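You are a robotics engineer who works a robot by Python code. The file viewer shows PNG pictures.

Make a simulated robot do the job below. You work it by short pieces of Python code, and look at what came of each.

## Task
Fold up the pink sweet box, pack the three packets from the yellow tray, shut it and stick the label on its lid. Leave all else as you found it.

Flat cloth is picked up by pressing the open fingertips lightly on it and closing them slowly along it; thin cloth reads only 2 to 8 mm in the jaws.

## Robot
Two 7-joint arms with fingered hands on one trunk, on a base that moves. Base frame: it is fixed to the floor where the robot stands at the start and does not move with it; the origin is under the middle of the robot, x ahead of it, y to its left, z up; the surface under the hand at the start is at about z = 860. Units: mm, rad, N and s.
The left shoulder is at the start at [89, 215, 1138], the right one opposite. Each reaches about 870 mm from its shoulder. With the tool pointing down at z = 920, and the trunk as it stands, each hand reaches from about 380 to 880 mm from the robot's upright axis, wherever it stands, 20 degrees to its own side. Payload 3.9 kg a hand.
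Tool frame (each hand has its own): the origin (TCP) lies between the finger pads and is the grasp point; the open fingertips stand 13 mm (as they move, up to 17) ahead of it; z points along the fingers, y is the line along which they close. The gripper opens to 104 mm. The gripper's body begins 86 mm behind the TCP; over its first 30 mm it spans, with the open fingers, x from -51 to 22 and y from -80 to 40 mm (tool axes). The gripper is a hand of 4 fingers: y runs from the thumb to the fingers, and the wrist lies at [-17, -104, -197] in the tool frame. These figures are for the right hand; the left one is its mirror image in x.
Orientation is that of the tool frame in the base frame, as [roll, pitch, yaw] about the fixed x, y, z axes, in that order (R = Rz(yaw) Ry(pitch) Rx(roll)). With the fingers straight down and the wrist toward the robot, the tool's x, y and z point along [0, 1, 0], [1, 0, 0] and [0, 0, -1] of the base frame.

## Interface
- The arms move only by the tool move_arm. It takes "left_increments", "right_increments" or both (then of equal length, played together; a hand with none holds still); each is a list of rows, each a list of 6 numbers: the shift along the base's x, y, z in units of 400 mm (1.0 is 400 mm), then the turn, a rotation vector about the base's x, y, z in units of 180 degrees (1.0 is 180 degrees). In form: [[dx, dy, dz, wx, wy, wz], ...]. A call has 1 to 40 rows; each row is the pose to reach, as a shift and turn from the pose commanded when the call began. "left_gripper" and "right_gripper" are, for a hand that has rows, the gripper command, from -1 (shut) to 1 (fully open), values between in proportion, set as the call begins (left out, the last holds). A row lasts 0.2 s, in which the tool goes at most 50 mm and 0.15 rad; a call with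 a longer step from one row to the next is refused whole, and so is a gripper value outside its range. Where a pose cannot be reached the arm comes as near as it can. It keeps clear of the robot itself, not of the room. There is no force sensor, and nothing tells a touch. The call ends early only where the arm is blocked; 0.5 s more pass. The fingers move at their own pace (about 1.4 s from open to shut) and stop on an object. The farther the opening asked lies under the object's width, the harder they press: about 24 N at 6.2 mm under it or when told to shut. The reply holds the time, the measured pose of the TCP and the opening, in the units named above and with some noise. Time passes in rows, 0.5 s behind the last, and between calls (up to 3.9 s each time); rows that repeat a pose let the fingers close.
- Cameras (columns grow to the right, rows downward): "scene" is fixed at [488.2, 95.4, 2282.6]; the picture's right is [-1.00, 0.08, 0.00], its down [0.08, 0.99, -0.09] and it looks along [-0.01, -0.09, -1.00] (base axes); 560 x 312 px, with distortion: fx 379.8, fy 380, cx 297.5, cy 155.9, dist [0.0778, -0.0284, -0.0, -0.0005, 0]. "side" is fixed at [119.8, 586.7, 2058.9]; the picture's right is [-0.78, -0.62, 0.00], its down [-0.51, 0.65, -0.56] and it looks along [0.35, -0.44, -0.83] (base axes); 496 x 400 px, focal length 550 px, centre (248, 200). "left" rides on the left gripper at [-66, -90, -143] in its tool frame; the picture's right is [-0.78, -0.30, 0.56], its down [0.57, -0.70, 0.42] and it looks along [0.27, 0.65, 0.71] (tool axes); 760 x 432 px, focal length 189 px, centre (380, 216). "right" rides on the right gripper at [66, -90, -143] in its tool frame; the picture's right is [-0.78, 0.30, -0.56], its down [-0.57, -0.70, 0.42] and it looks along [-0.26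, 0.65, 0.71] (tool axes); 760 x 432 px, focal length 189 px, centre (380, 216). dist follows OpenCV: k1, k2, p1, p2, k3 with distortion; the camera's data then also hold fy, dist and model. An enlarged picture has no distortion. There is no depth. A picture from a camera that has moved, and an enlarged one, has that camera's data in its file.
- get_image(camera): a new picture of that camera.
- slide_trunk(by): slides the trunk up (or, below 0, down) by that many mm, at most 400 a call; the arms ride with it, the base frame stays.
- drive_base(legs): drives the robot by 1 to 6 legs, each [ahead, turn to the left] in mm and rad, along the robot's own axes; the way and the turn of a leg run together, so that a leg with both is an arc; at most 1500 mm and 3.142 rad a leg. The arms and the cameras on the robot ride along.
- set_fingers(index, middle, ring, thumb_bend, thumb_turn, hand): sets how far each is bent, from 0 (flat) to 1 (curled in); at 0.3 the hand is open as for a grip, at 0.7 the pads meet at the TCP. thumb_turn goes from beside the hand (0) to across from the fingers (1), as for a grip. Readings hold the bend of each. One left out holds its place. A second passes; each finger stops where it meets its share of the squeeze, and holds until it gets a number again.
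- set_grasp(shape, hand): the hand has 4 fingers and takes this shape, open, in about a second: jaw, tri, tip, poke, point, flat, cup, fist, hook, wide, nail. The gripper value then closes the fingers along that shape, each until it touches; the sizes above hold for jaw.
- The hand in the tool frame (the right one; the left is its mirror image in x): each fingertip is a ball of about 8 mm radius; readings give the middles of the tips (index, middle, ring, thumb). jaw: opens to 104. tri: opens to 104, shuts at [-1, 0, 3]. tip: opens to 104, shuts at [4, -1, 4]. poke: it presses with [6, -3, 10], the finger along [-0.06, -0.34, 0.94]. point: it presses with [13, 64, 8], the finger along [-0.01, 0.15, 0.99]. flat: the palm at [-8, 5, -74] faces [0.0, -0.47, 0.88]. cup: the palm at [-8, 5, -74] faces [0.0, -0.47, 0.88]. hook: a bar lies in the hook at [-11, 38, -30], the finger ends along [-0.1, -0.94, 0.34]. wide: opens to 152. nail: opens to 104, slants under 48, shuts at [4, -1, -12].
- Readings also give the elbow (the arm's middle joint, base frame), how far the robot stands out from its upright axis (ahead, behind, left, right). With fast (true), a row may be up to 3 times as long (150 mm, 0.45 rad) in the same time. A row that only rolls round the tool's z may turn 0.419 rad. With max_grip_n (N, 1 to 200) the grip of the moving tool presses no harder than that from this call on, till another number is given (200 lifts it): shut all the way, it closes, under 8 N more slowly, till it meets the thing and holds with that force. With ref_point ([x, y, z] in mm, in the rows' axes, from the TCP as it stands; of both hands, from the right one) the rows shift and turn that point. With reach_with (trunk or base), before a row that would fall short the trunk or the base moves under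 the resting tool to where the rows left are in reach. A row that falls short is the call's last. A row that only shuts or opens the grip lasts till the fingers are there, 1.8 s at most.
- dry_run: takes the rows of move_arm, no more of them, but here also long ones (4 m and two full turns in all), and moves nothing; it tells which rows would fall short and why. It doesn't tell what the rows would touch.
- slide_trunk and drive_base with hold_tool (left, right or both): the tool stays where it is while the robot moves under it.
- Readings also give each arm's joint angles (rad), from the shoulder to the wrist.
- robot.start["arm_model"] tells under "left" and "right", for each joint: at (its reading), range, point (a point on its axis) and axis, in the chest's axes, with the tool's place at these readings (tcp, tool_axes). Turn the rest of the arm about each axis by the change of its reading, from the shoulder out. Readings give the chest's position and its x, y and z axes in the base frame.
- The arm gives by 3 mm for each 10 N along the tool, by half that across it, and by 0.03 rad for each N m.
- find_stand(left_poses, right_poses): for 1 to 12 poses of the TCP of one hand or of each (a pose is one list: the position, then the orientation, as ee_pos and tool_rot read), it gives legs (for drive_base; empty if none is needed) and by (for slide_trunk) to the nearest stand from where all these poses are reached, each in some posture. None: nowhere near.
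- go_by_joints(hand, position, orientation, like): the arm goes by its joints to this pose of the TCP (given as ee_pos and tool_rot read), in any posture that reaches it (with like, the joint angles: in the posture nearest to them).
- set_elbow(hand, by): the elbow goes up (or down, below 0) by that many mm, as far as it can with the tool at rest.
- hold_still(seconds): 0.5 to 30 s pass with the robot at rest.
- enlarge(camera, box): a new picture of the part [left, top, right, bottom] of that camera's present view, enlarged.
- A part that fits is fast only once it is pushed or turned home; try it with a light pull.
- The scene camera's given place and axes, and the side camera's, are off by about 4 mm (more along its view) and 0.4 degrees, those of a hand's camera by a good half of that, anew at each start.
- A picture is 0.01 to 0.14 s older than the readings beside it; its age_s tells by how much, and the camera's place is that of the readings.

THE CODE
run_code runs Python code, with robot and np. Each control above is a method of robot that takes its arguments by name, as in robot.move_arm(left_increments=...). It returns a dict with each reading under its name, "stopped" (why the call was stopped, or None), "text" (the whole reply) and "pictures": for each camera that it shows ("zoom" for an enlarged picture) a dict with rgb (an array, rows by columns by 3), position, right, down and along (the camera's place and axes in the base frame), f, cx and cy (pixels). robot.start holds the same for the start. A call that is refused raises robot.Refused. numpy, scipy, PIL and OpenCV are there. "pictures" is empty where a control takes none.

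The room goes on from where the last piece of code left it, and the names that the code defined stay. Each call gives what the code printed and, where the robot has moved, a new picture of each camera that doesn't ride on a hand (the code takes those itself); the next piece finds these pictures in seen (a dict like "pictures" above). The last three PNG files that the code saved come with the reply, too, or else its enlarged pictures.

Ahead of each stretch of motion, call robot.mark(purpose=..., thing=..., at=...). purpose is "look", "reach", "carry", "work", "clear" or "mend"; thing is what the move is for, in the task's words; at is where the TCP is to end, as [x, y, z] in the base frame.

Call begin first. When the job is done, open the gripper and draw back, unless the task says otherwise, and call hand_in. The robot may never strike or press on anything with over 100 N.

Request:
begin()

```text
The code runs in /workdir/runs/start0.
t: 0.0
left_ee_pos: [502.3, -98.7, 1161.7]
left_tool_rot: [-3.141, 0.001, 1.571]
left_finger_gap: 103.6
left_shape: jaw
left_bend: [0.3, 0.3, 0.3, 0.3, 0.98]
left_fingertips: [[-12.4, 59.4, 2.4], [11.0, 60.2, 3.6], [35.4, 60.2, 0.1], [0.3, -59.4, 1.1]]
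left_joint angles: [1.974, 0.641, -1.114, 1.433, -1.751, 1.686, -1.946]
left_elbow: [341.3, 246.1, 1274.7]
right_ee_pos: [352.7, -417.5, 998.2]
right_tool_rot: [3.14, -0.001, 1.57]
right_finger_gap: 103.5
right_shape: jaw
right_bend: [0.3, 0.3, 0.3, 0.3, 0.98]
right_fingertips: [[11.7, 59.4, 2.9], [-10.6, 59.9, 4.0], [-34.9, 58.6, -0.1], [0.3, -59.8, 0.8]]
right_joint angles: [-0.075, 0.689, 0.997, 2.244, -2.039, 1.983, 3.011]
right_elbow: [63.8, -430.3, 901.9]
trunk travel left (down, up): [-563.0, 377.0]
robot x, y, heading: [1.6, -6.6, 0.0]
stands out: [579.0, 235.0, 315.0, 535.0]
chest position: [0.9, 0.1, 1110.6]
chest axes: [[1.0, 0.0, -0.0001], [0.0, 1.0, 0.0002], [0.0001, -0.0002, 1.0]]
at 0 s; pictures: scene, side
```

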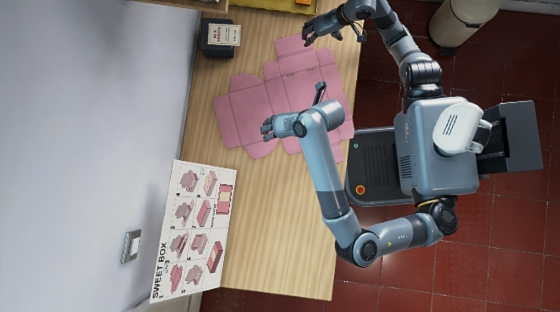

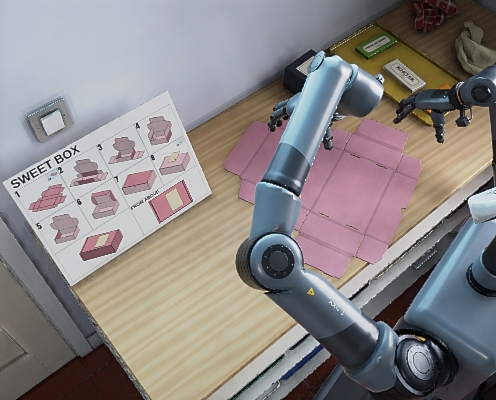

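```python
from PIL import Image
import json
print(robot.start.keys())
print({k:v for k,v in robot.start.items() if k not in ('pictures','text')})
r=robot.enlarge(camera='side', box=[0,85,220,290])
print(r['text'])
Image.fromarray(r['pictures']['zoom']['rgb']).save('a.png')
r=robot.enlarge(camera='scene', box=[145,150,245,310])
Image.fromarray(r['pictures']['zoom']['rgb']).rotate(-90,expand=True).save('b.png')
r=robot.enlarge(camera='side', box=[200,80,440,300])
Image.fromarray(r['pictures']['zoom']['rgb']).save('c.png')
```

```text
dict_keys(['stopped', 'text', 't', 'left_ee_pos', 'left_tool_rot', 'left_finger_gap', 'left_shape', 'left_bend', 'left_fingertips', 'left_joint angles', 'left_elbow', 'right_ee_pos', 'right_tool_rot', 'right_finger_gap', 'right_shape', 'right_bend', 'right_fingertips', 'right_joint angles', 'right_elbow', 'trunk travel left (down, up)', 'robot x, y, heading', 'stands out', 'chest position', 'chest axes', 'pictures', 'arm_model'])
{'stopped': None, 't': 0.0, 'left_ee_pos': [502.3, -98.7, 1161.7], 'left_tool_rot': [-3.141, 0.001, 1.571], 'left_finger_gap': 103.6, 'left_shape': 'jaw', 'left_bend': [0.3, 0.3, 0.3, 0.3, 0.98], 'left_fingertips': [[-12.4, 59.4, 2.4], [11.0, 60.2, 3.6], [35.4, 60.2, 0.1], [0.3, -59.4, 1.1]], 'left_joint angles': [1.974, 0.641, -1.114, 1.433, -1.751, 1.686, -1.946], 'left_elbow': [341.3, 246.1, 1274.7], 'right_ee_pos': [352.7, -417.5, 998.2], 'right_tool_rot': [3.14, -0.001, 1.57], 'right_finger_gap': 103.5, 'right_shape': 'jaw', 'right_bend': [0.3, 0.3, 0.3, 0.3, 0.98], 'right_fingertips': [[11.7, 59.4, 2.9], [-10.6, 59.9, 4.0], [-34.9, 58.6, -0.1], [0.3, -59.8, 0.8]], 'right_joint angles': [-0.075, 0.689, 0.997, 2.244, -2.039, 1.983, 3.011], 'right_elbow': [63.8, -430.3, 901.9], 'trunk travel left (down, up)': [-563.0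, 377.0], 'robot x, y, heading': [1.6, -6.6, 0.0], 'stands out': [579.0, 235.0, 315.0, 535.0], 'chest position': [0.9, 0.1, 1110.6], 'chest axes': [[1.0, 0.0, -0.0001], [0.0, 1.0, 0.0002], [0.0001, -0.0002, 1.0]], 'arm_model': {'left': {'at': [1.97432, 0.64141, -1.11317, 1.43292, -1.75091, 1.68651, -1.94534], 'range': [[-1.15192, 2.96706], [-0.40143, 2.56563], [-2.56563, 2.56563], [0.03491, 2.51327], [-2.86234, 2.86234], [-2.00713, 2.00713], [-3.00197, 3.00197]], 'point': [[69.8, 153.7, 0.1], [88.7, 214.8, 27.4], [163.9, 233.0, 66.6], [342.4, 247.0, 165.7], [391.6, 156.3, 212.0], [397.0, -80.5, 249.6], [430.1, -80.5, 205.6]], 'axis': [[0.0, -0.9554, -0.2954], [-0.3928, -0.2717, 0.8786], [-0.8666, -0.2105, -0.4525], [0.4884, -0.1713, -0.8557], [-0.2208, 0.9244, -0.3111], [0.7431, 0.366, 0.5602], [-0.602, 0.0001, 0.7985]], 'slides': [False, False, False, False, False, False, False], 'tcp': [501.5, -97.3, 53.0], 'tool_axes': [[0.0, 1.0, -0.0001], [1.0, 0.0, 0.0002], [0.0002, -0.0001, -1.0]]}, 'right': {'at': [-0.07487, 0.68993, 0.99641, 2.24362, -2.03889, 1.982, 3.00999], 'range': [[-1.15192, 2.96706], [-0.40143, 2.56563], [-2.56563, 2.56563], [0.03491, 2.51327], [-2.86234, 2.86234], [-2.00713, 2.00713], [-3.00197, 3.00197]], 'point': [[69.8, -153.4, 0.1], [68.3, -222.9, 0.2], [62.3, -278.0, -66.5], [65.2, -426.4, -207.4], [127.0, -466.5, -121.6], [245.9, -433.2, 83.9], [279.0, -433.2, 40.0]], 'axis': [[0.0, -0.9553, 0.2957], [-0.9972, 0.0221, 0.0714], [-0.0691, -0.6358, -0.7687], [-0.8218, -0.4006, 0.4052], [0.4854, -0.1197, 0.8661], [0.1045, 0.9914, 0.0785], [0.6017, -0.0002, -0.7988]], 'slides': [False, False, False, False, False, False, False], 'tcp': [350.3, -416.5, -112.7], 'tool_axes': [[-0.0003, 1.0, -0.0005], [1.0, 0.0003, -0.0002], [-0.0002, -0.0005, -1.0]]}}}
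1.95 times; it has an f, cx and cy of its own
at 0 s; pictures: a.png, b.png, c.png
```

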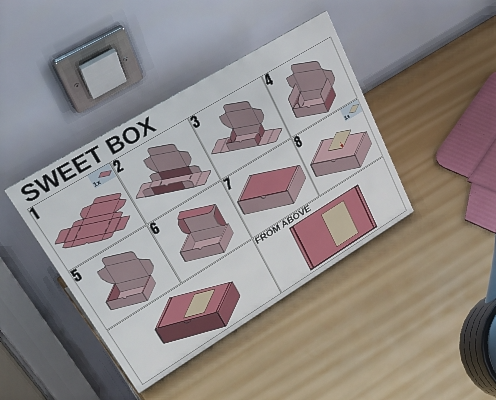

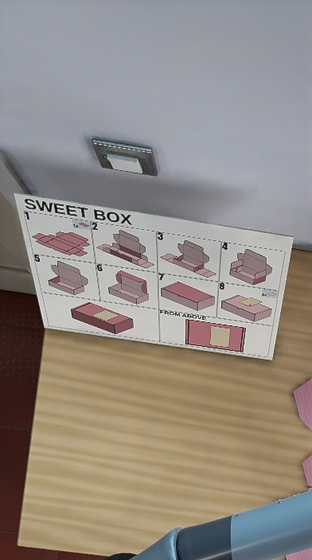

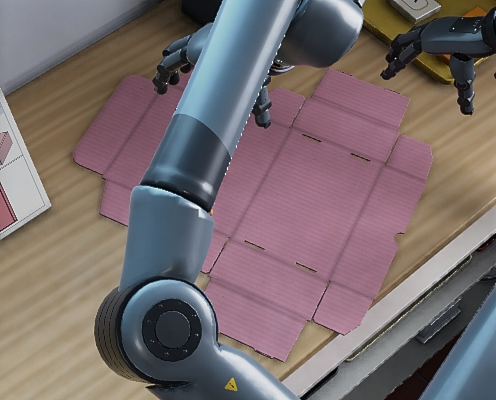

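```python
import cv2
def zoom(cam, box, name=None, up=1):
    r=robot.enlarge(camera=cam, box=box)
    p=r['pictures']['zoom']
    im=Image.fromarray(p['rgb'])
    if up!=1: im=im.resize((int(im.width*up),int(im.height*up)),Image.LANCZOS)
    if name: im.save(name)
    return p
p=zoom('side',[15,160,105,230],'a.png',2)
p=zoom('side',[85,110,175,180],'b.png',2)
p=zoom('side',[35,180,125,250],'c.png',2)
print({k:v for k,v in p.items() if k!='rgb'})
```

```text
{'position': array([ 119.8,  586.7, 2058.9]), 'right': array([-0.7839, -0.6209,  0.    ]), 'down': array([-0.5149,  0.6502, -0.5587]), 'along': array([ 0.3469, -0.438 , -0.8294]), 'f': 3028.3, 'cx': 1173.9, 'cy': 117.3, 'age_s': 0.035}
at 0 s; pictures: a.png, b.png, c.png
```

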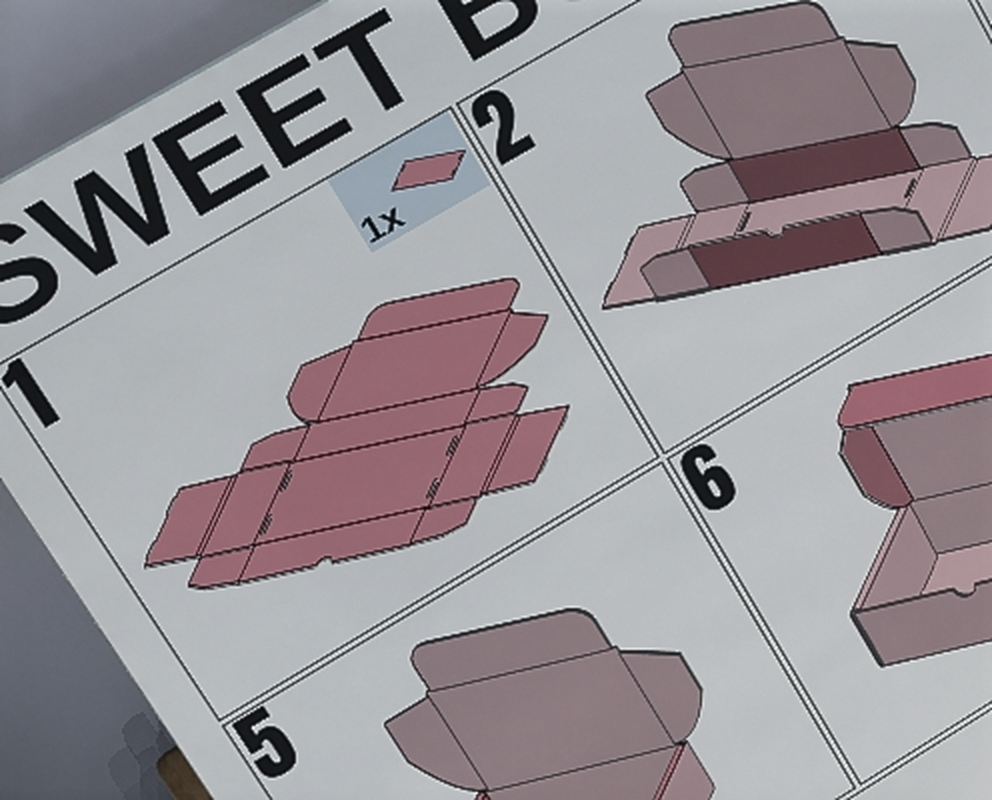

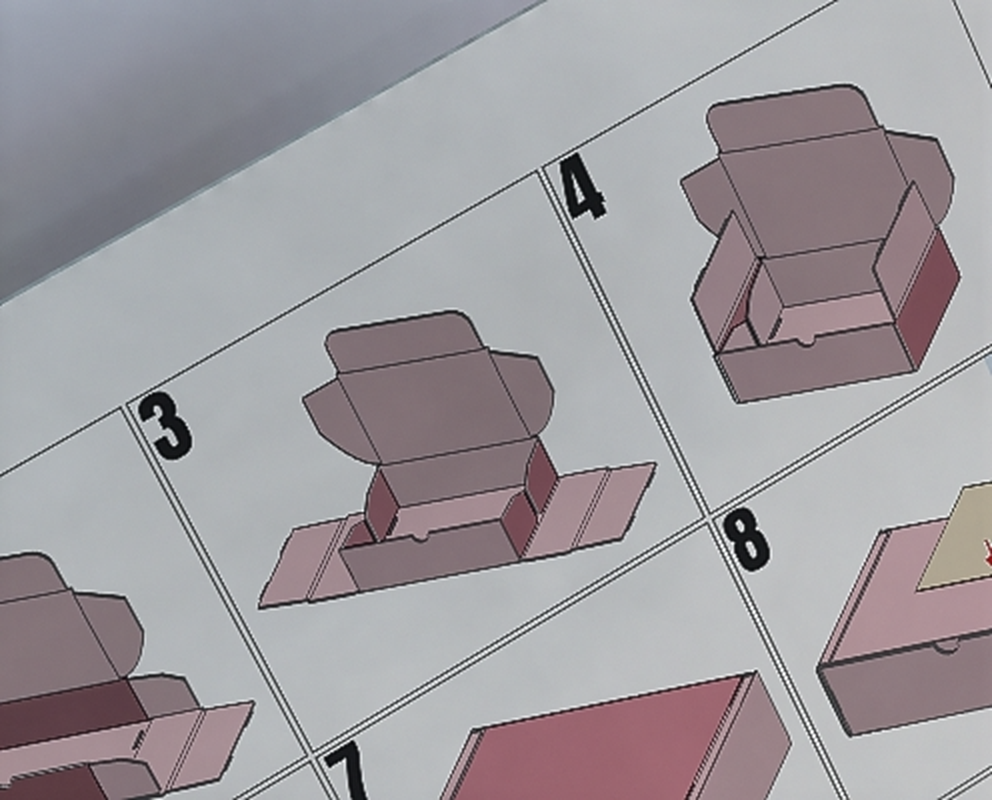

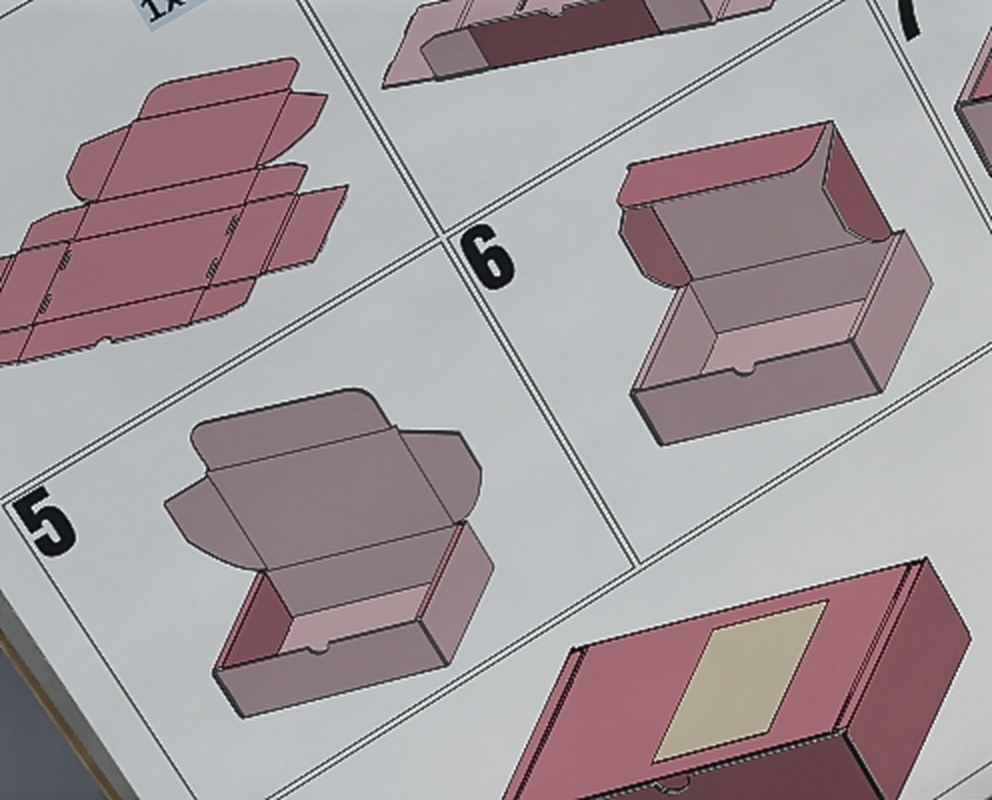

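```python
p=zoom('side',[105,130,205,230],'a.png',2)
p=zoom('side',[270,20,420,140],'b.png',2)
p=zoom('side',[370,0,496,125],'c.png',2)
```

```text
at 0 s; pictures: a.png, b.png, c.png
```

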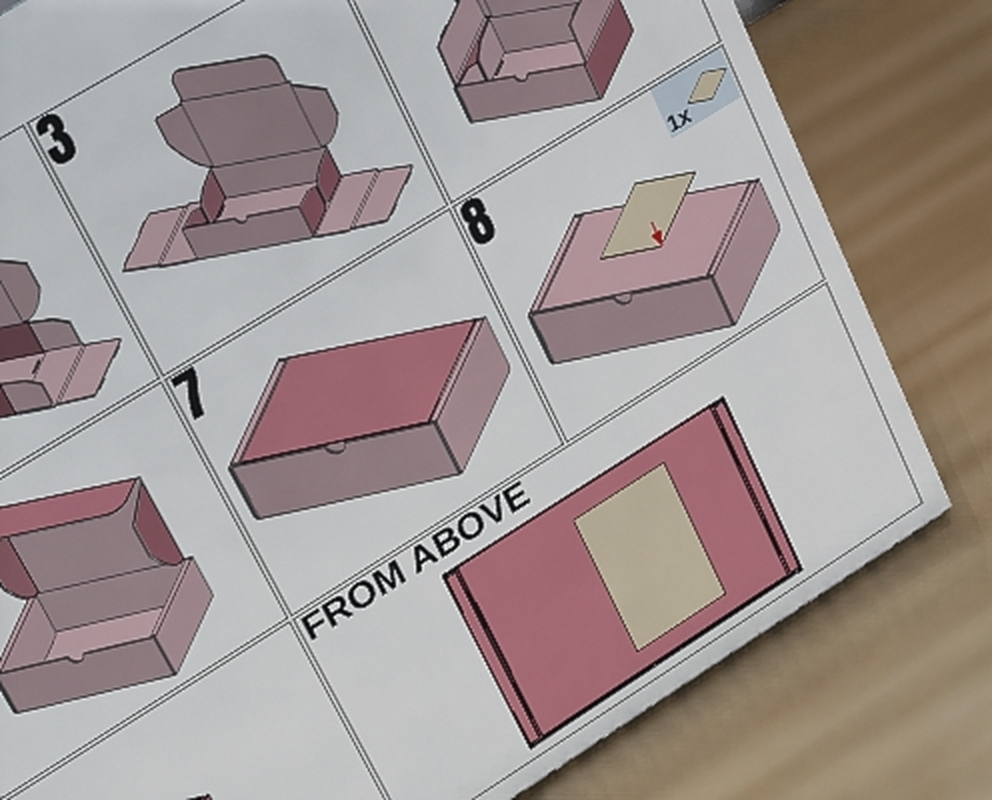

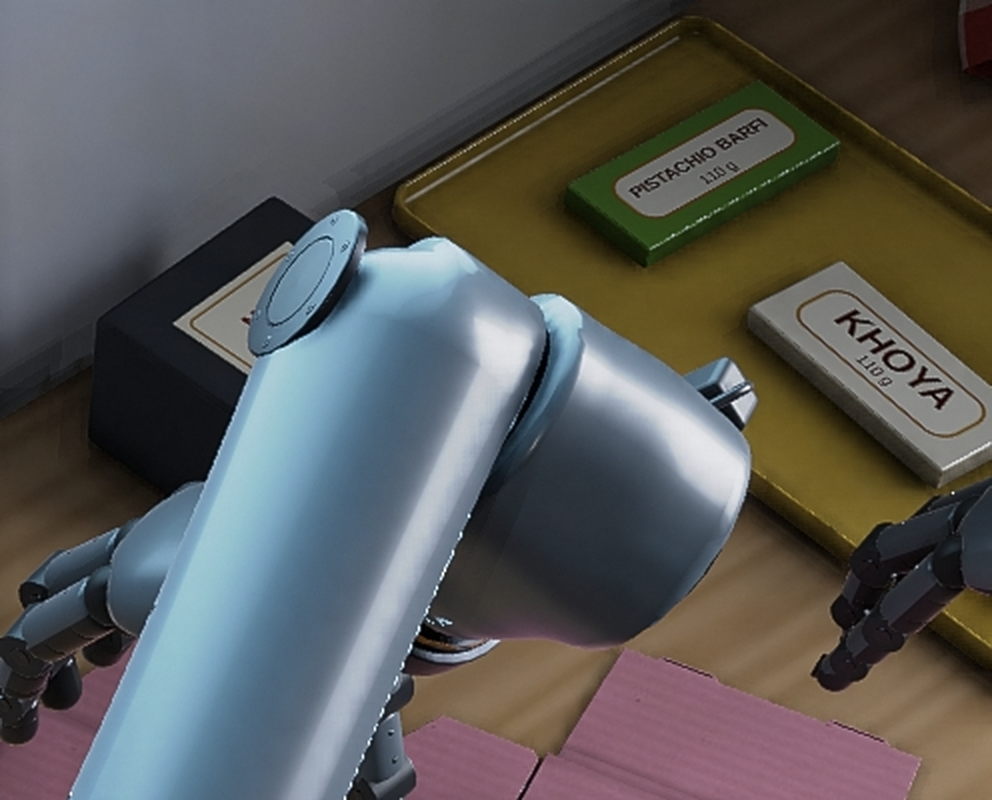

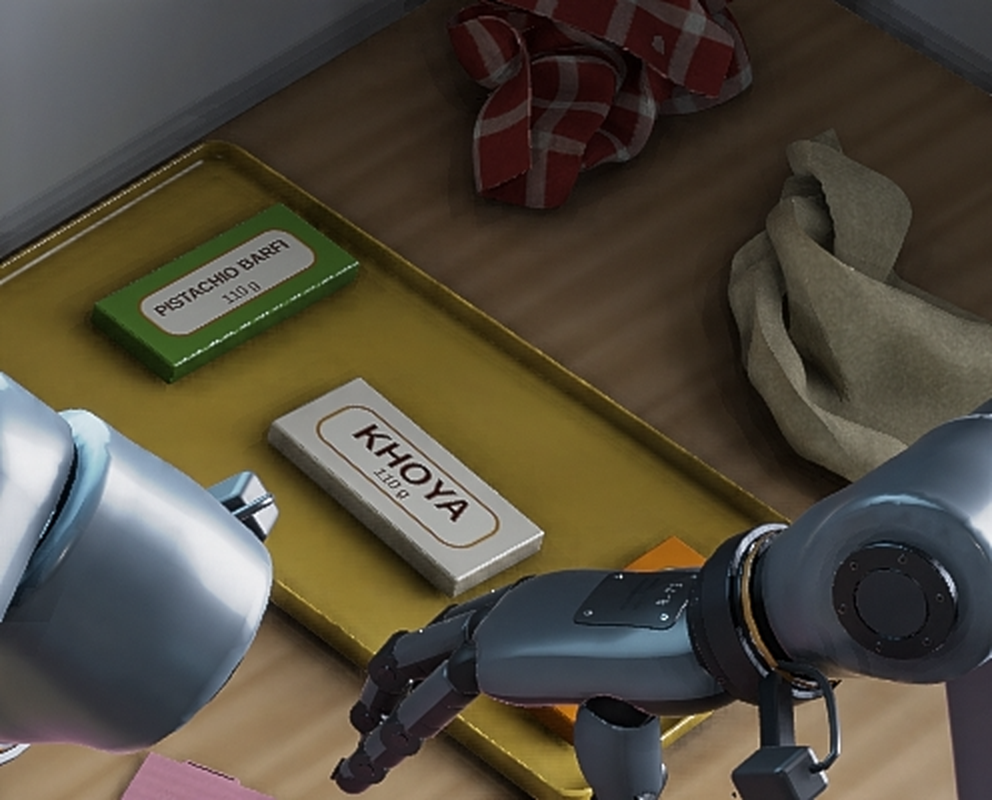

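```python
p=zoom('scene',[180,0,380,175],'a.png',2)
r=robot.get_image(camera='left'); Image.fromarray(r['pictures']['left']['rgb']).resize((1520,864),Image.LANCZOS).save('b.png')
r=robot.get_image(camera='right'); Image.fromarray(r['pictures']['right']['rgb']).resize((1520,864),Image.LANCZOS).save('c.png')
```

```text
at 0 s; pictures: a.png, b.png, c.png
```

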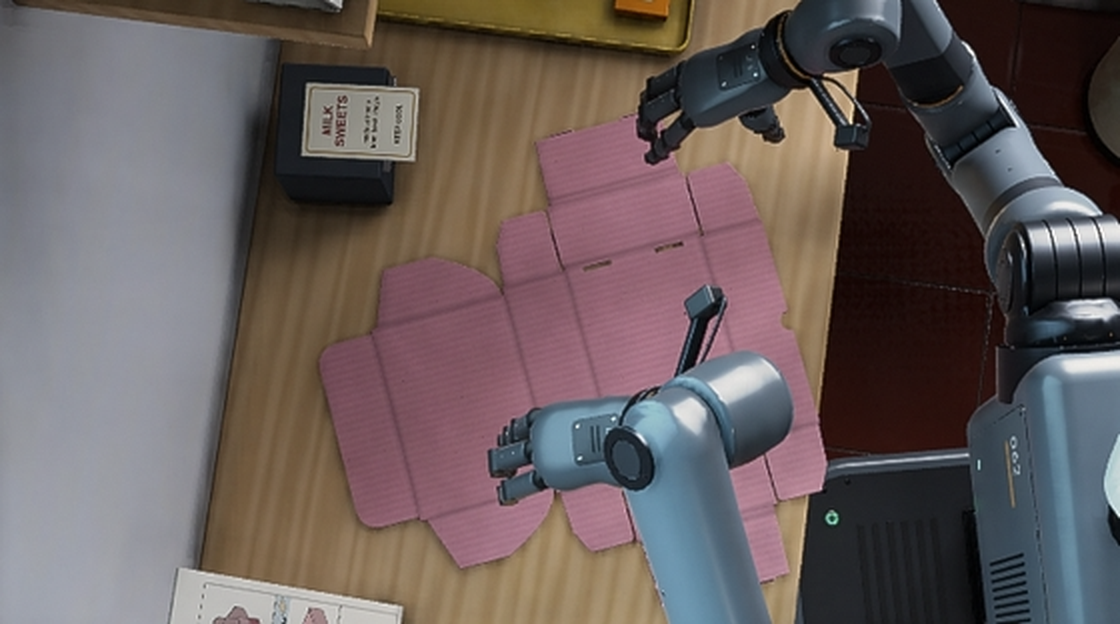

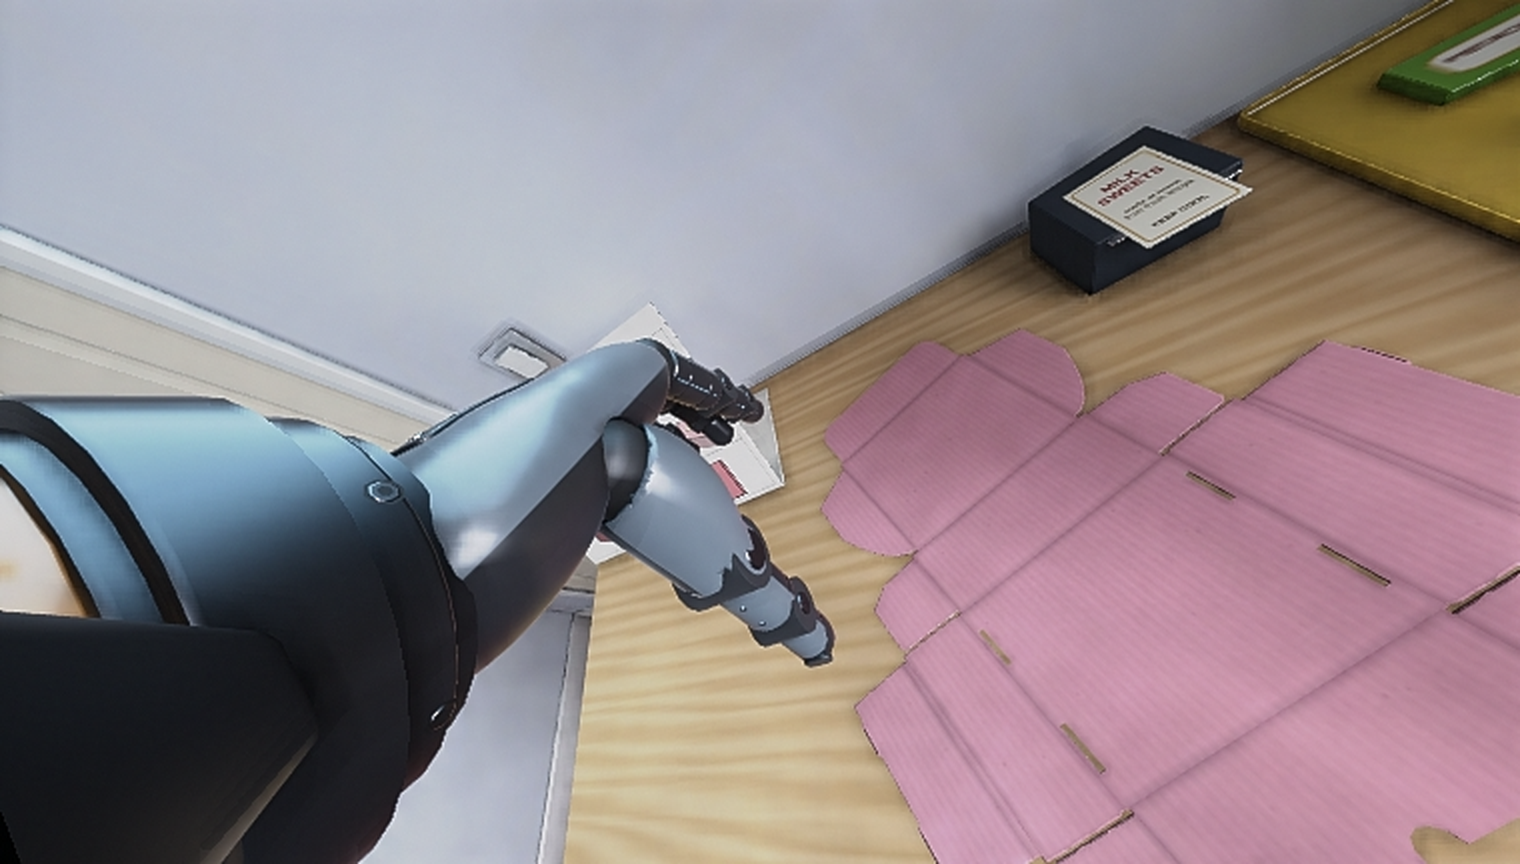

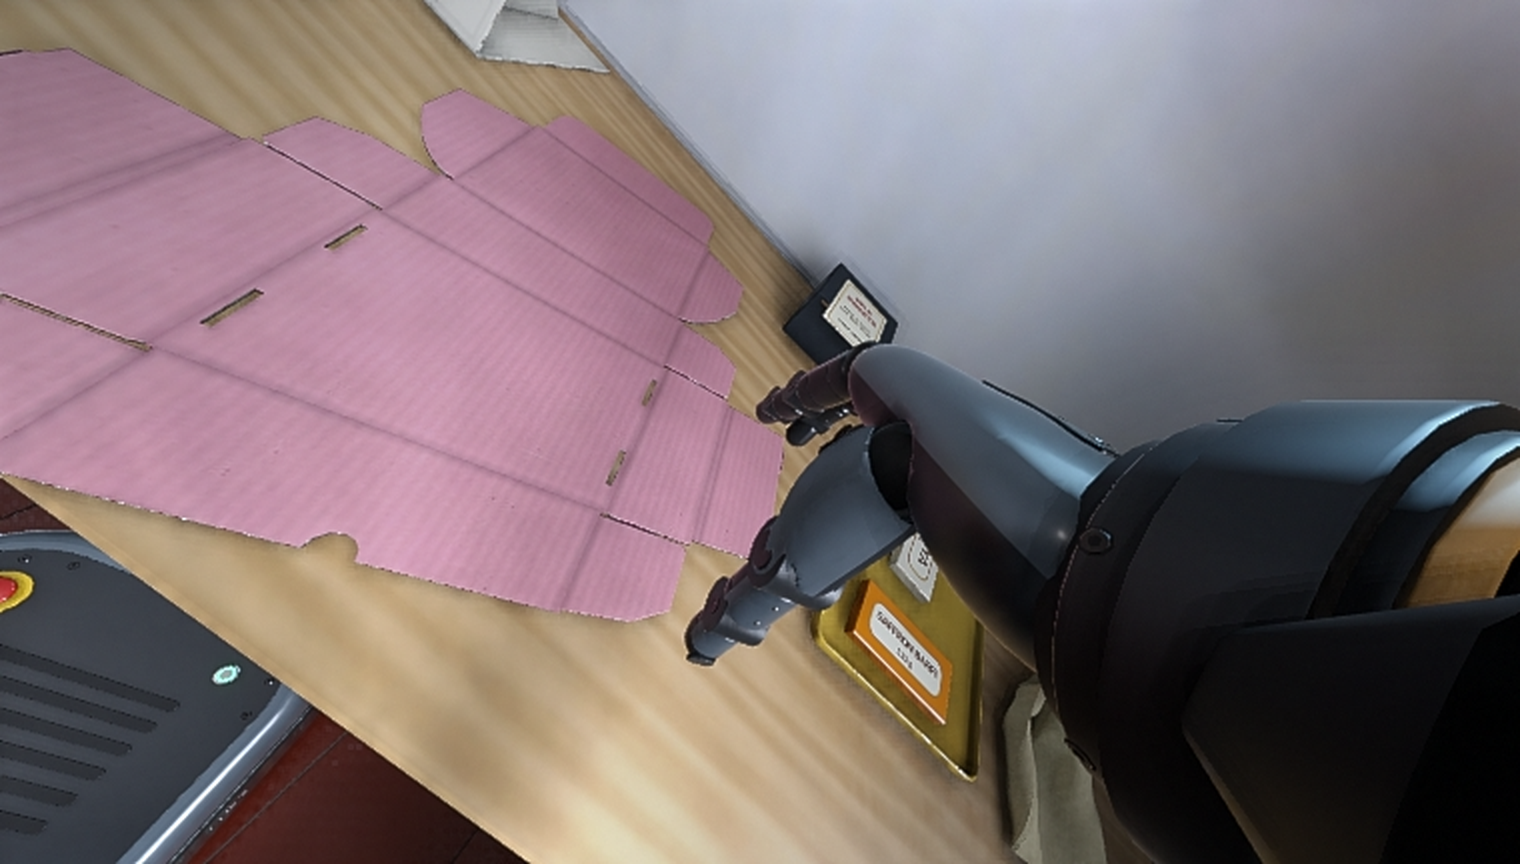

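```python
from scipy.spatial.transform import Rotation as Rot
from PIL import ImageDraw
np.set_printoptions(precision=1, suppress=True, linewidth=150)
def proj(p,P):
    P=np.atleast_2d(np.array(P,float)); d=P-np.array(p['position'])
    z=d@np.array(p['along']); x=d@np.array(p['right'])/z; y=d@np.array(p['down'])/z
    if p.get('dist') is not None:
        k1,k2,p1,p2,k3=p['dist']; r2=x*x+y*y; c=1+k1*r2+k2*r2*r2+k3*r2**3
        x,y=x*c+2*p1*x*y+p2*(r2+2*x*x), y*c+p1*(r2+2*y*y)+2*p2*x*y
    fy=p.get('fy',p['f'])
    out=np.stack([p['cx']+p['f']*x,p['cy']+fy*y],1)
    out[z<=1]=-1e4
    return out
def ray(p,uv):
    x=(uv[0]-p['cx'])/p['f']; y=(uv[1]-p['cy'])/p.get('fy',p['f'])
    d=np.array(p['along'])+x*np.array(p['right'])+y*np.array(p['down'])
    return np.array(p['position'],float), d/np.linalg.norm(d)
def onz(p,uv,z):
    o,d=ray(p,uv); return o+d*(z-o[2])/d[2]
def tri(obs):
    A=np.zeros((3,3));b=np.zeros(3)
    for p,uv in obs:
        o,d=ray(p,uv); M=np.eye(3)-np.outer(d,d); A+=M;b+=M@o
    X=np.linalg.solve(A,b)
    res=[np.linalg.norm(np.cross(X-ray(p,uv)[0],ray(p,uv)[1])) for p,uv in obs]
    return X,np.array(res)
def ortho(p,O,ex,ey,ur,vr,s=2,grid=50):
    # picture: up = +ex (u), left=+ey (v)
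    O=np.array(O,float);ex=np.array(ex,float);ey=np.array(ey,float)
    H=int((ur[1]-ur[0])*s);W=int((vr[1]-vr[0])*s)
    U=ur[1]-np.arange(H)/s; V=vr[1]-np.arange(W)/s
    UU,VV=np.meshgrid(U,V,indexing='ij')
    P=O+UU[...,None]*ex+VV[...,None]*ey
    uv=proj(p,P.reshape(-1,3)).reshape(H,W,2).astype(np.float32)
    im=cv2.remap(np.ascontiguousarray(p['rgb']),uv[...,0]-0.5,uv[...,1]-0.5,cv2.INTER_CUBIC)
    im=Image.fromarray(im); dr=ImageDraw.Draw(im)
    if grid:
        for u in np.arange(np.ceil(ur[0]/grid)*grid,ur[1],grid):
            for v in np.arange(np.ceil(vr[0]/grid)*grid,vr[1],grid):
                X=(vr[1]-v)*s;Y=(ur[1]-u)*s
                dr.line([X-3,Y,X+3,Y],fill=(0,255,255));dr.line([X,Y-3,X,Y+3],fill=(0,255,255))
            dr.text((2,(ur[1]-u)*s-5),str(int(u)),fill=(255,255,0))
        for v in np.arange(np.ceil(vr[0]/grid)*grid,vr[1],grid):
            dr.text(((vr[1]-v)*s-8,2),str(int(v)),fill=(255,255,0))
    return im
pS=zoom('scene',[180,0,380,175]); pD=zoom('side',[200,80,440,300])
pL=robot.get_image(camera='left')['pictures']['left']; pR=robot.get_image(camera='right')['pictures']['right']
for n,p in zip('abc',(pS,pD,pL)):
    ortho(p,[0,0,862],[1,0,0],[0,1,0],(230,900),(-520,120),1.6).save(n+'.png')
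```

```text
at 0 s; pictures: a.png, b.png, c.png
```

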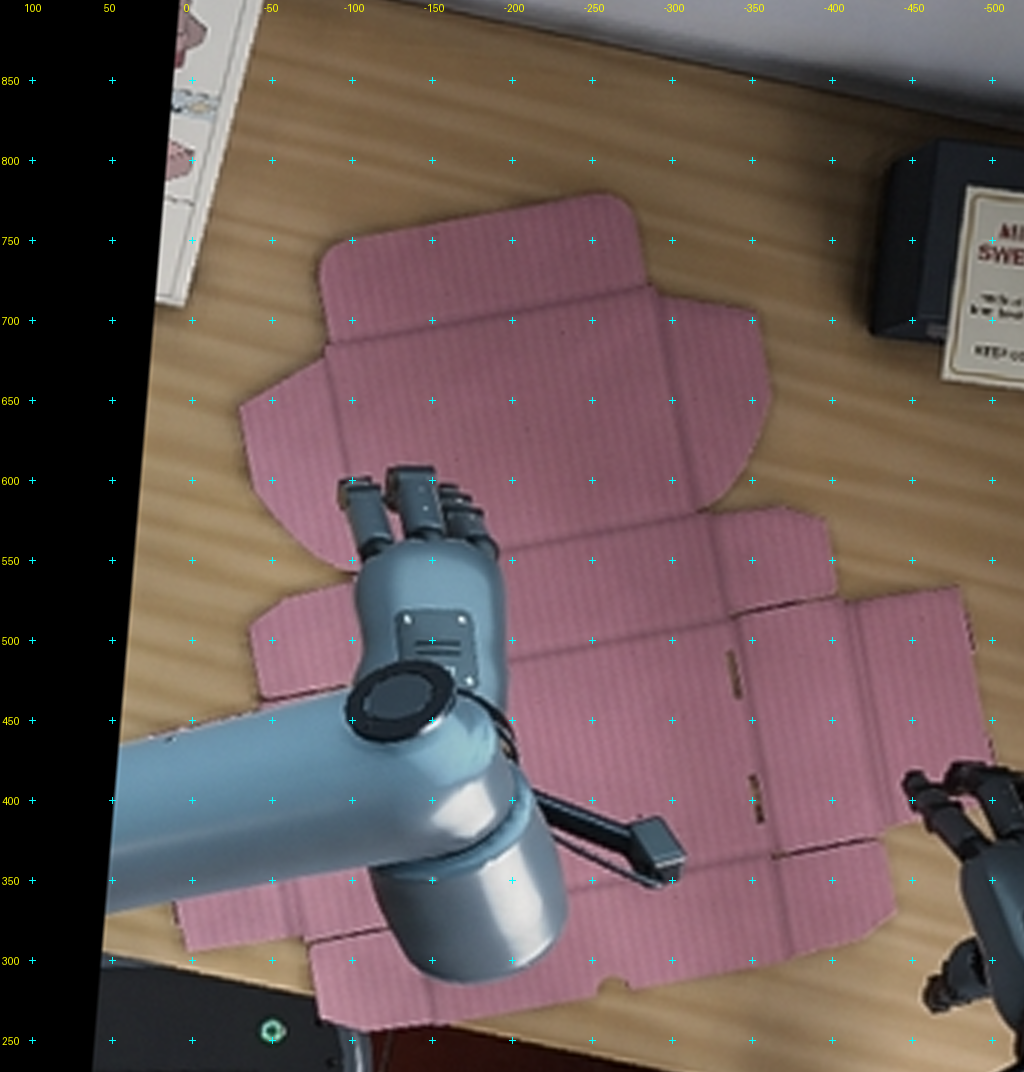

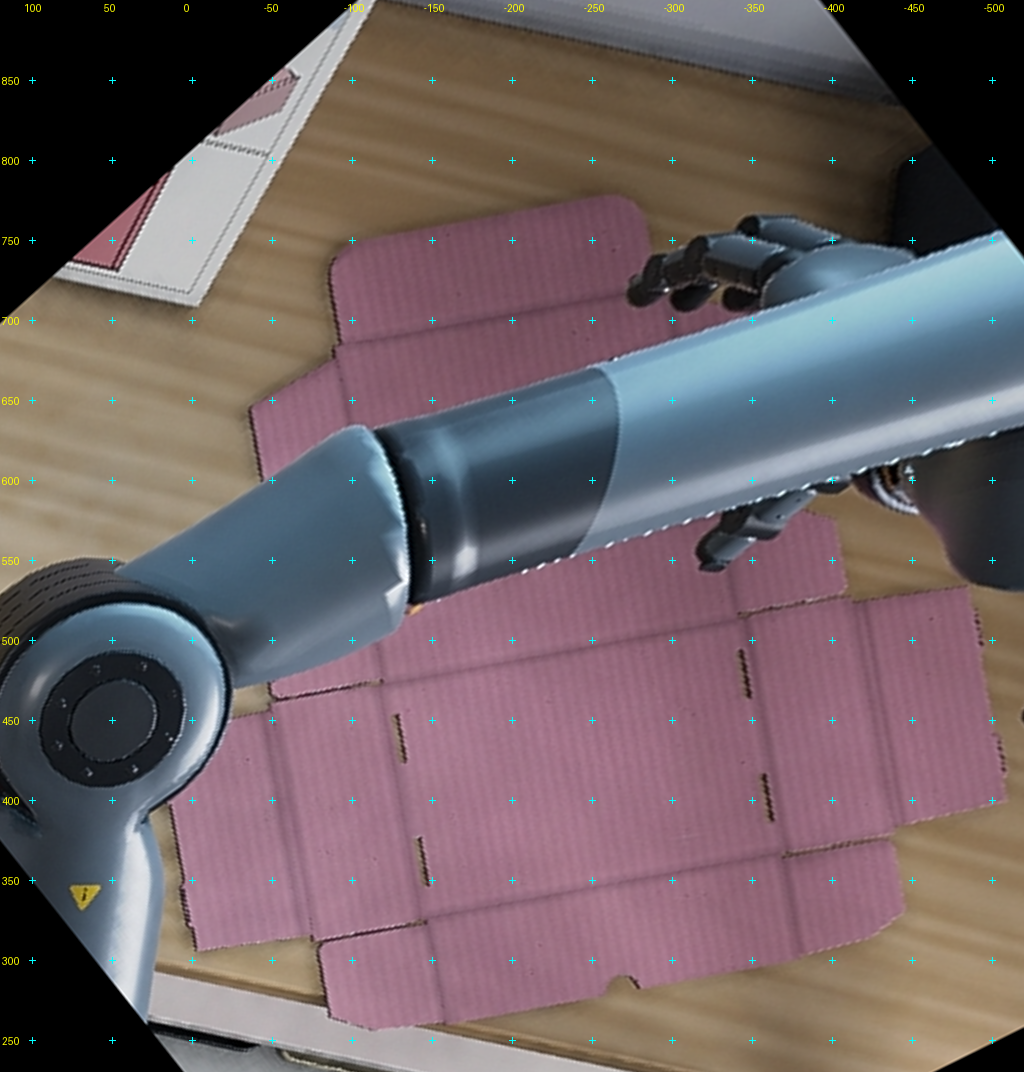

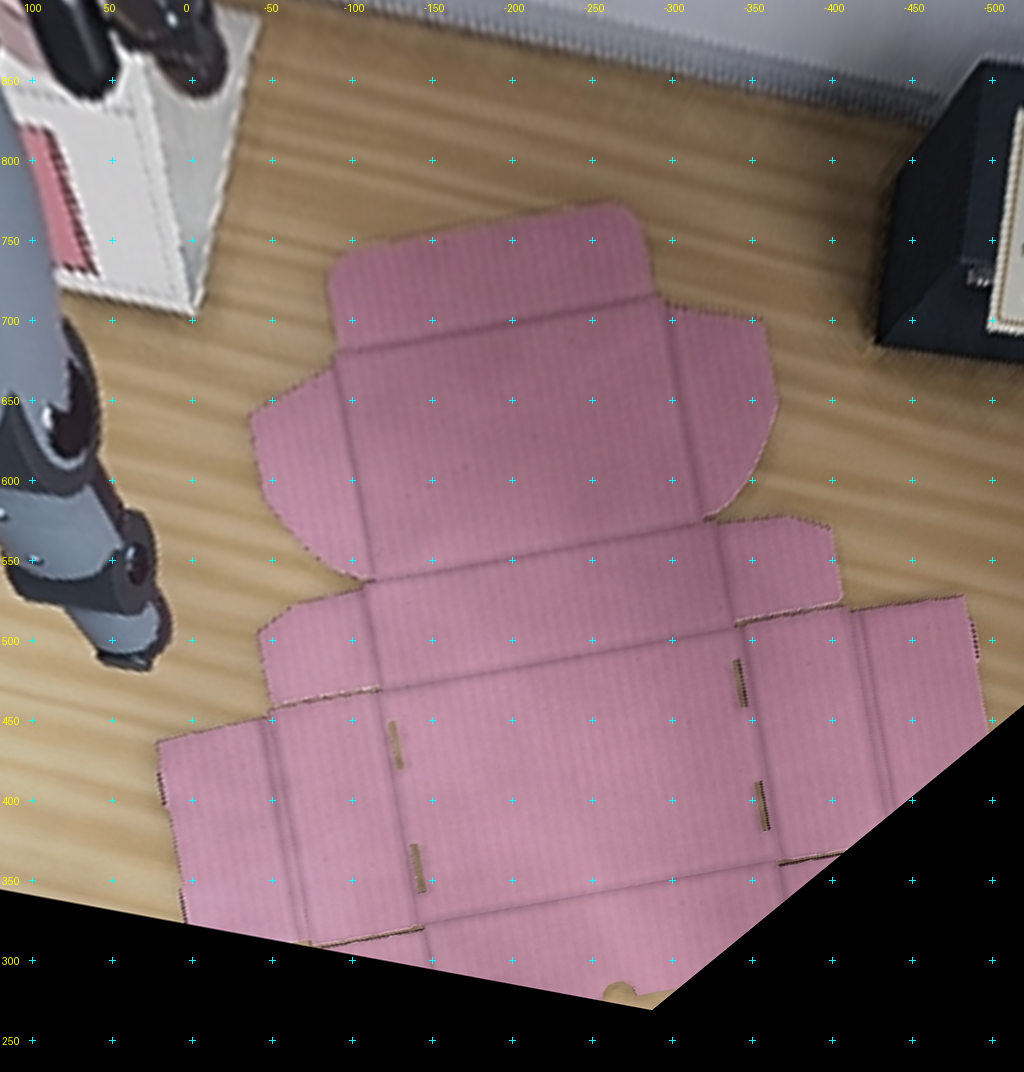

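```python
th=np.radians(10.0)
eu=np.array([np.cos(th),np.sin(th),0]);ev=np.array([-np.sin(th),np.cos(th),0])
O=np.array([417,-242,862.])
pLz=zoom('left',[400,150,760,432]); pRz=zoom('right',[0,20,420,330])
for n,p in zip('abc',(pD,pRz,pLz)):
    ortho(p,O,eu,ev,(-170,380),(-290,290),2,grid=25).save(n+'.png')
```

```text
at 0 s; pictures: a.png, b.png, c.png
```

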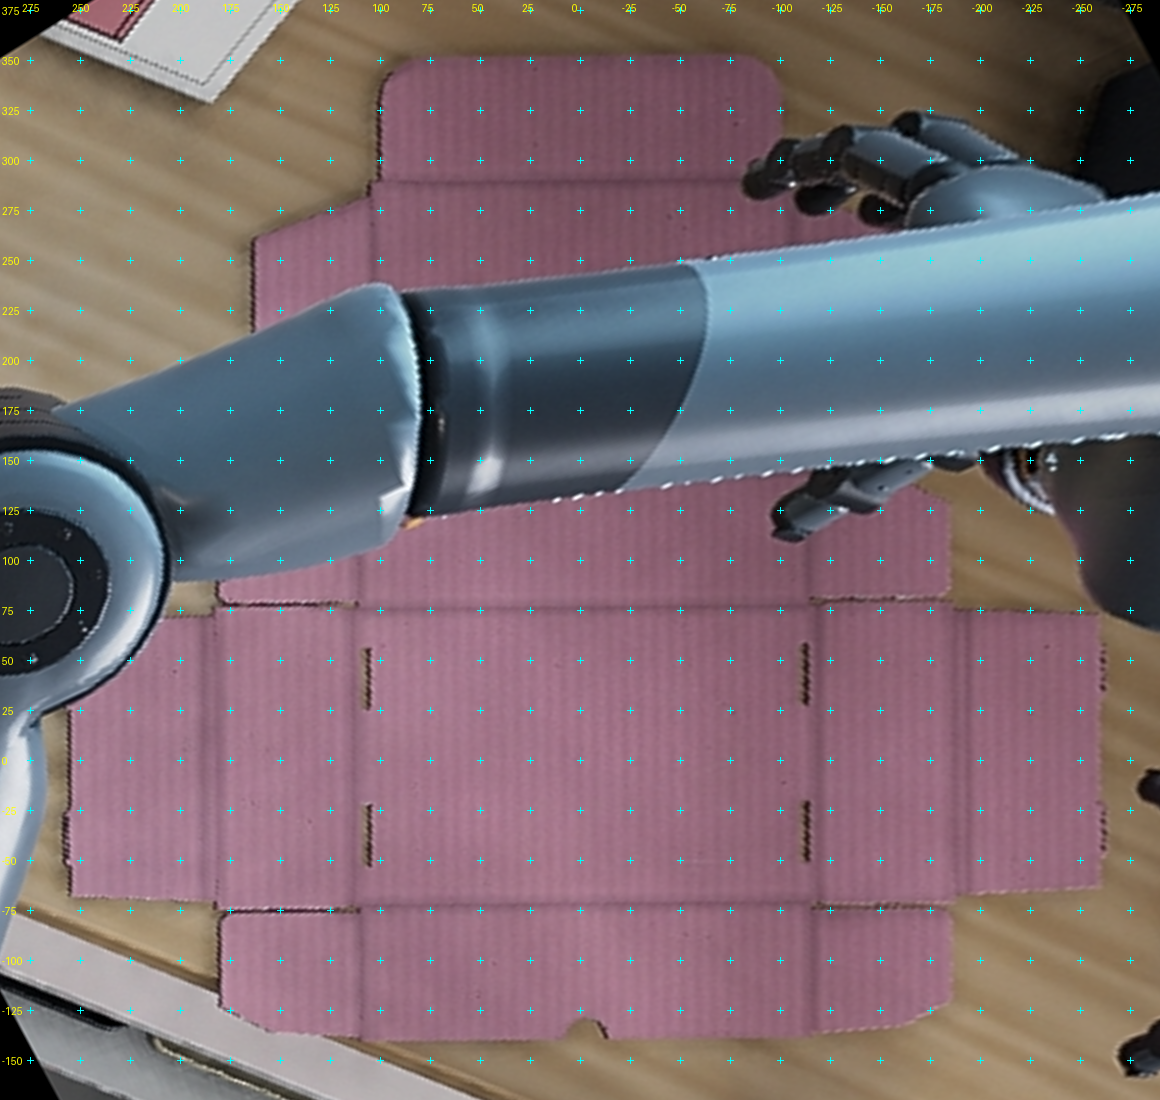

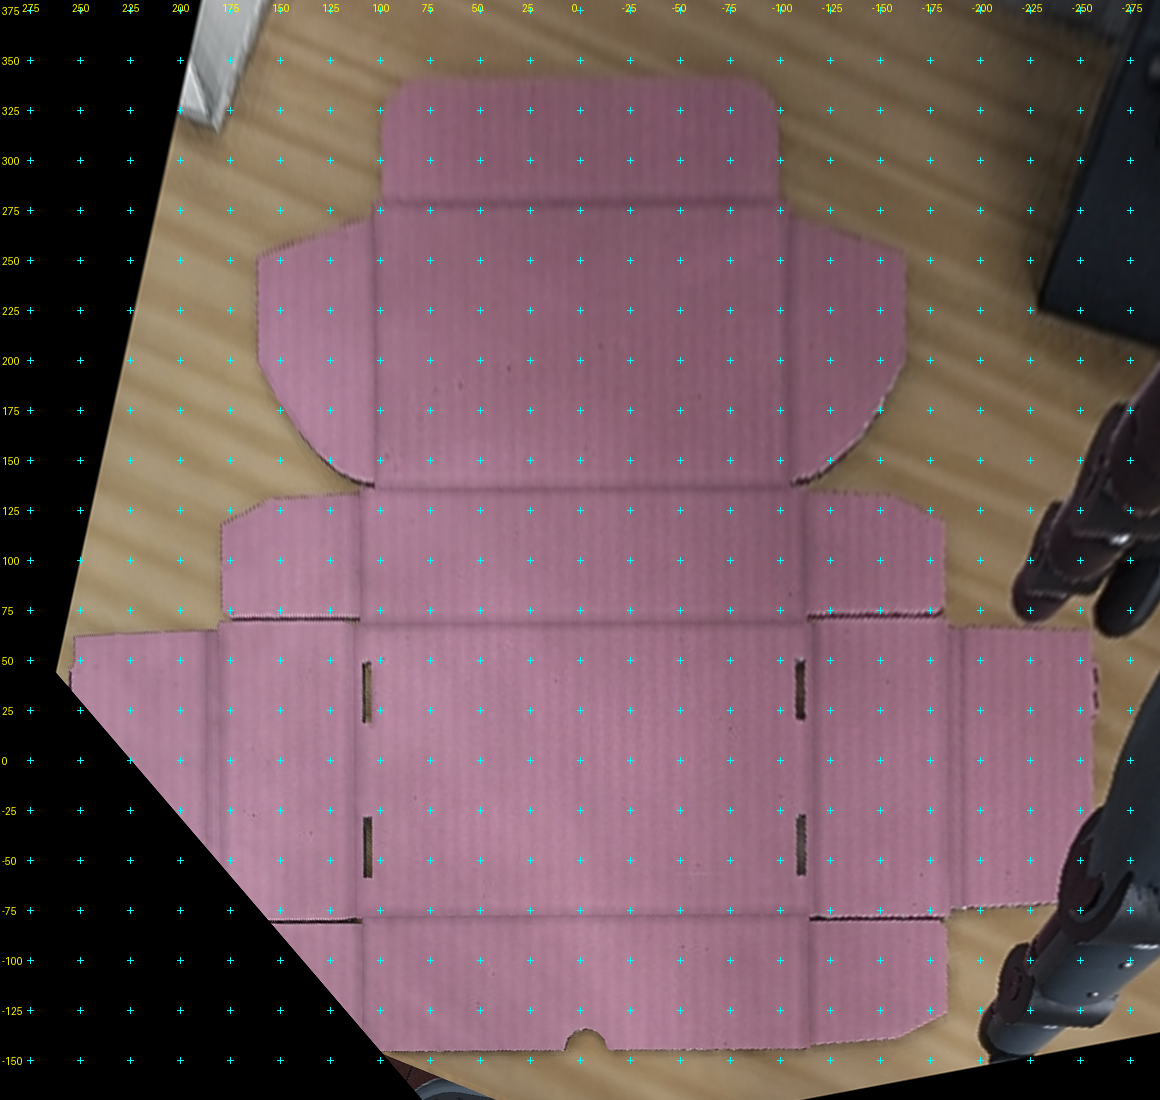

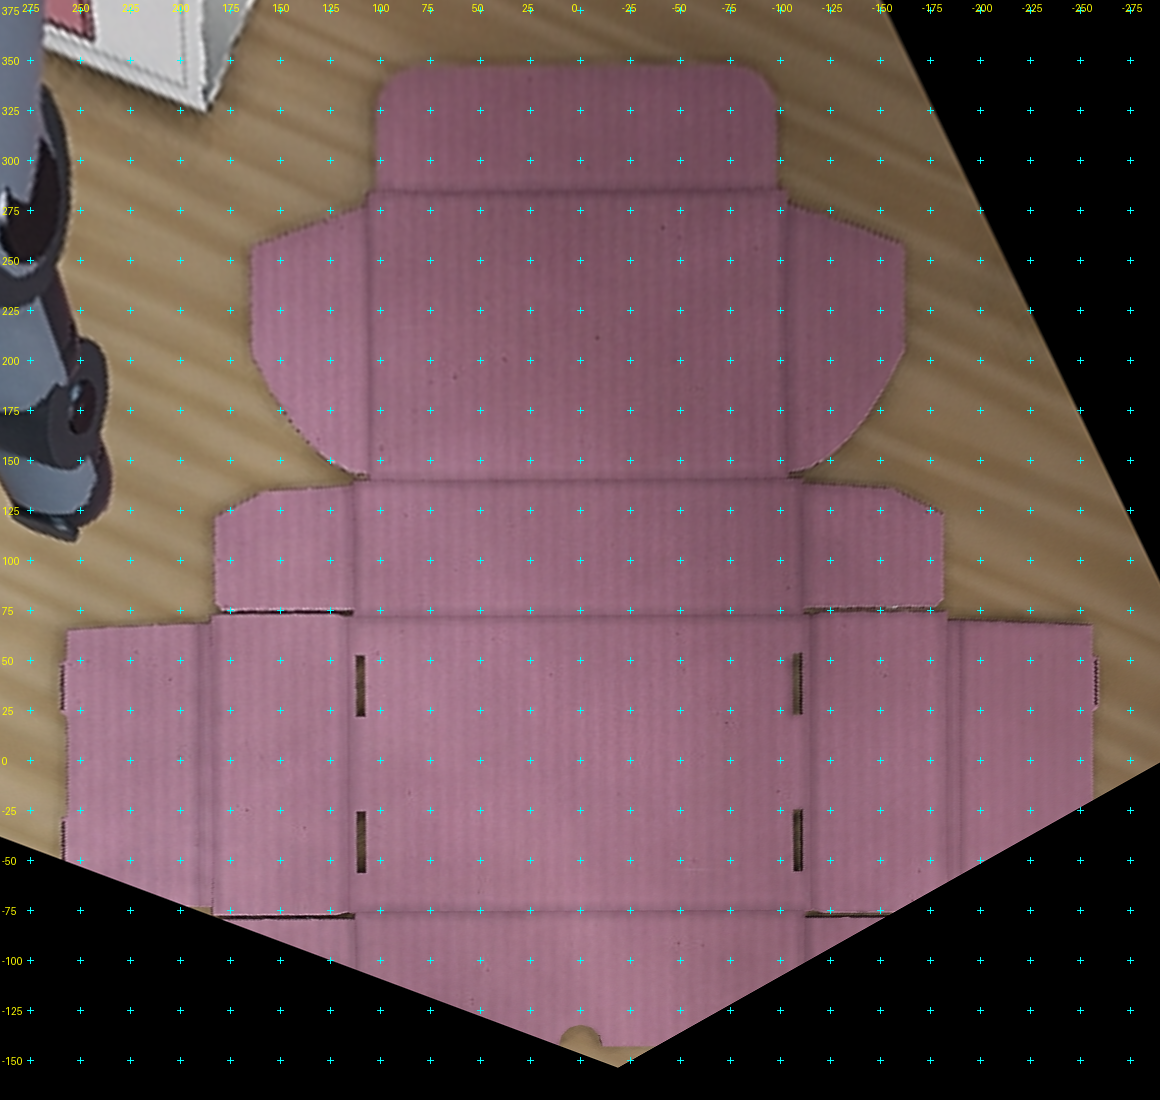

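```python
p=zoom('right',[320,270,400,345],'a.png',1)
p=zoom('right',[360,160,450,235],'b.png',1)
p=zoom('scene',[280,0,560,312],'c.png',2)
```

```text
at 0 s; pictures: a.png, b.png, c.png
```

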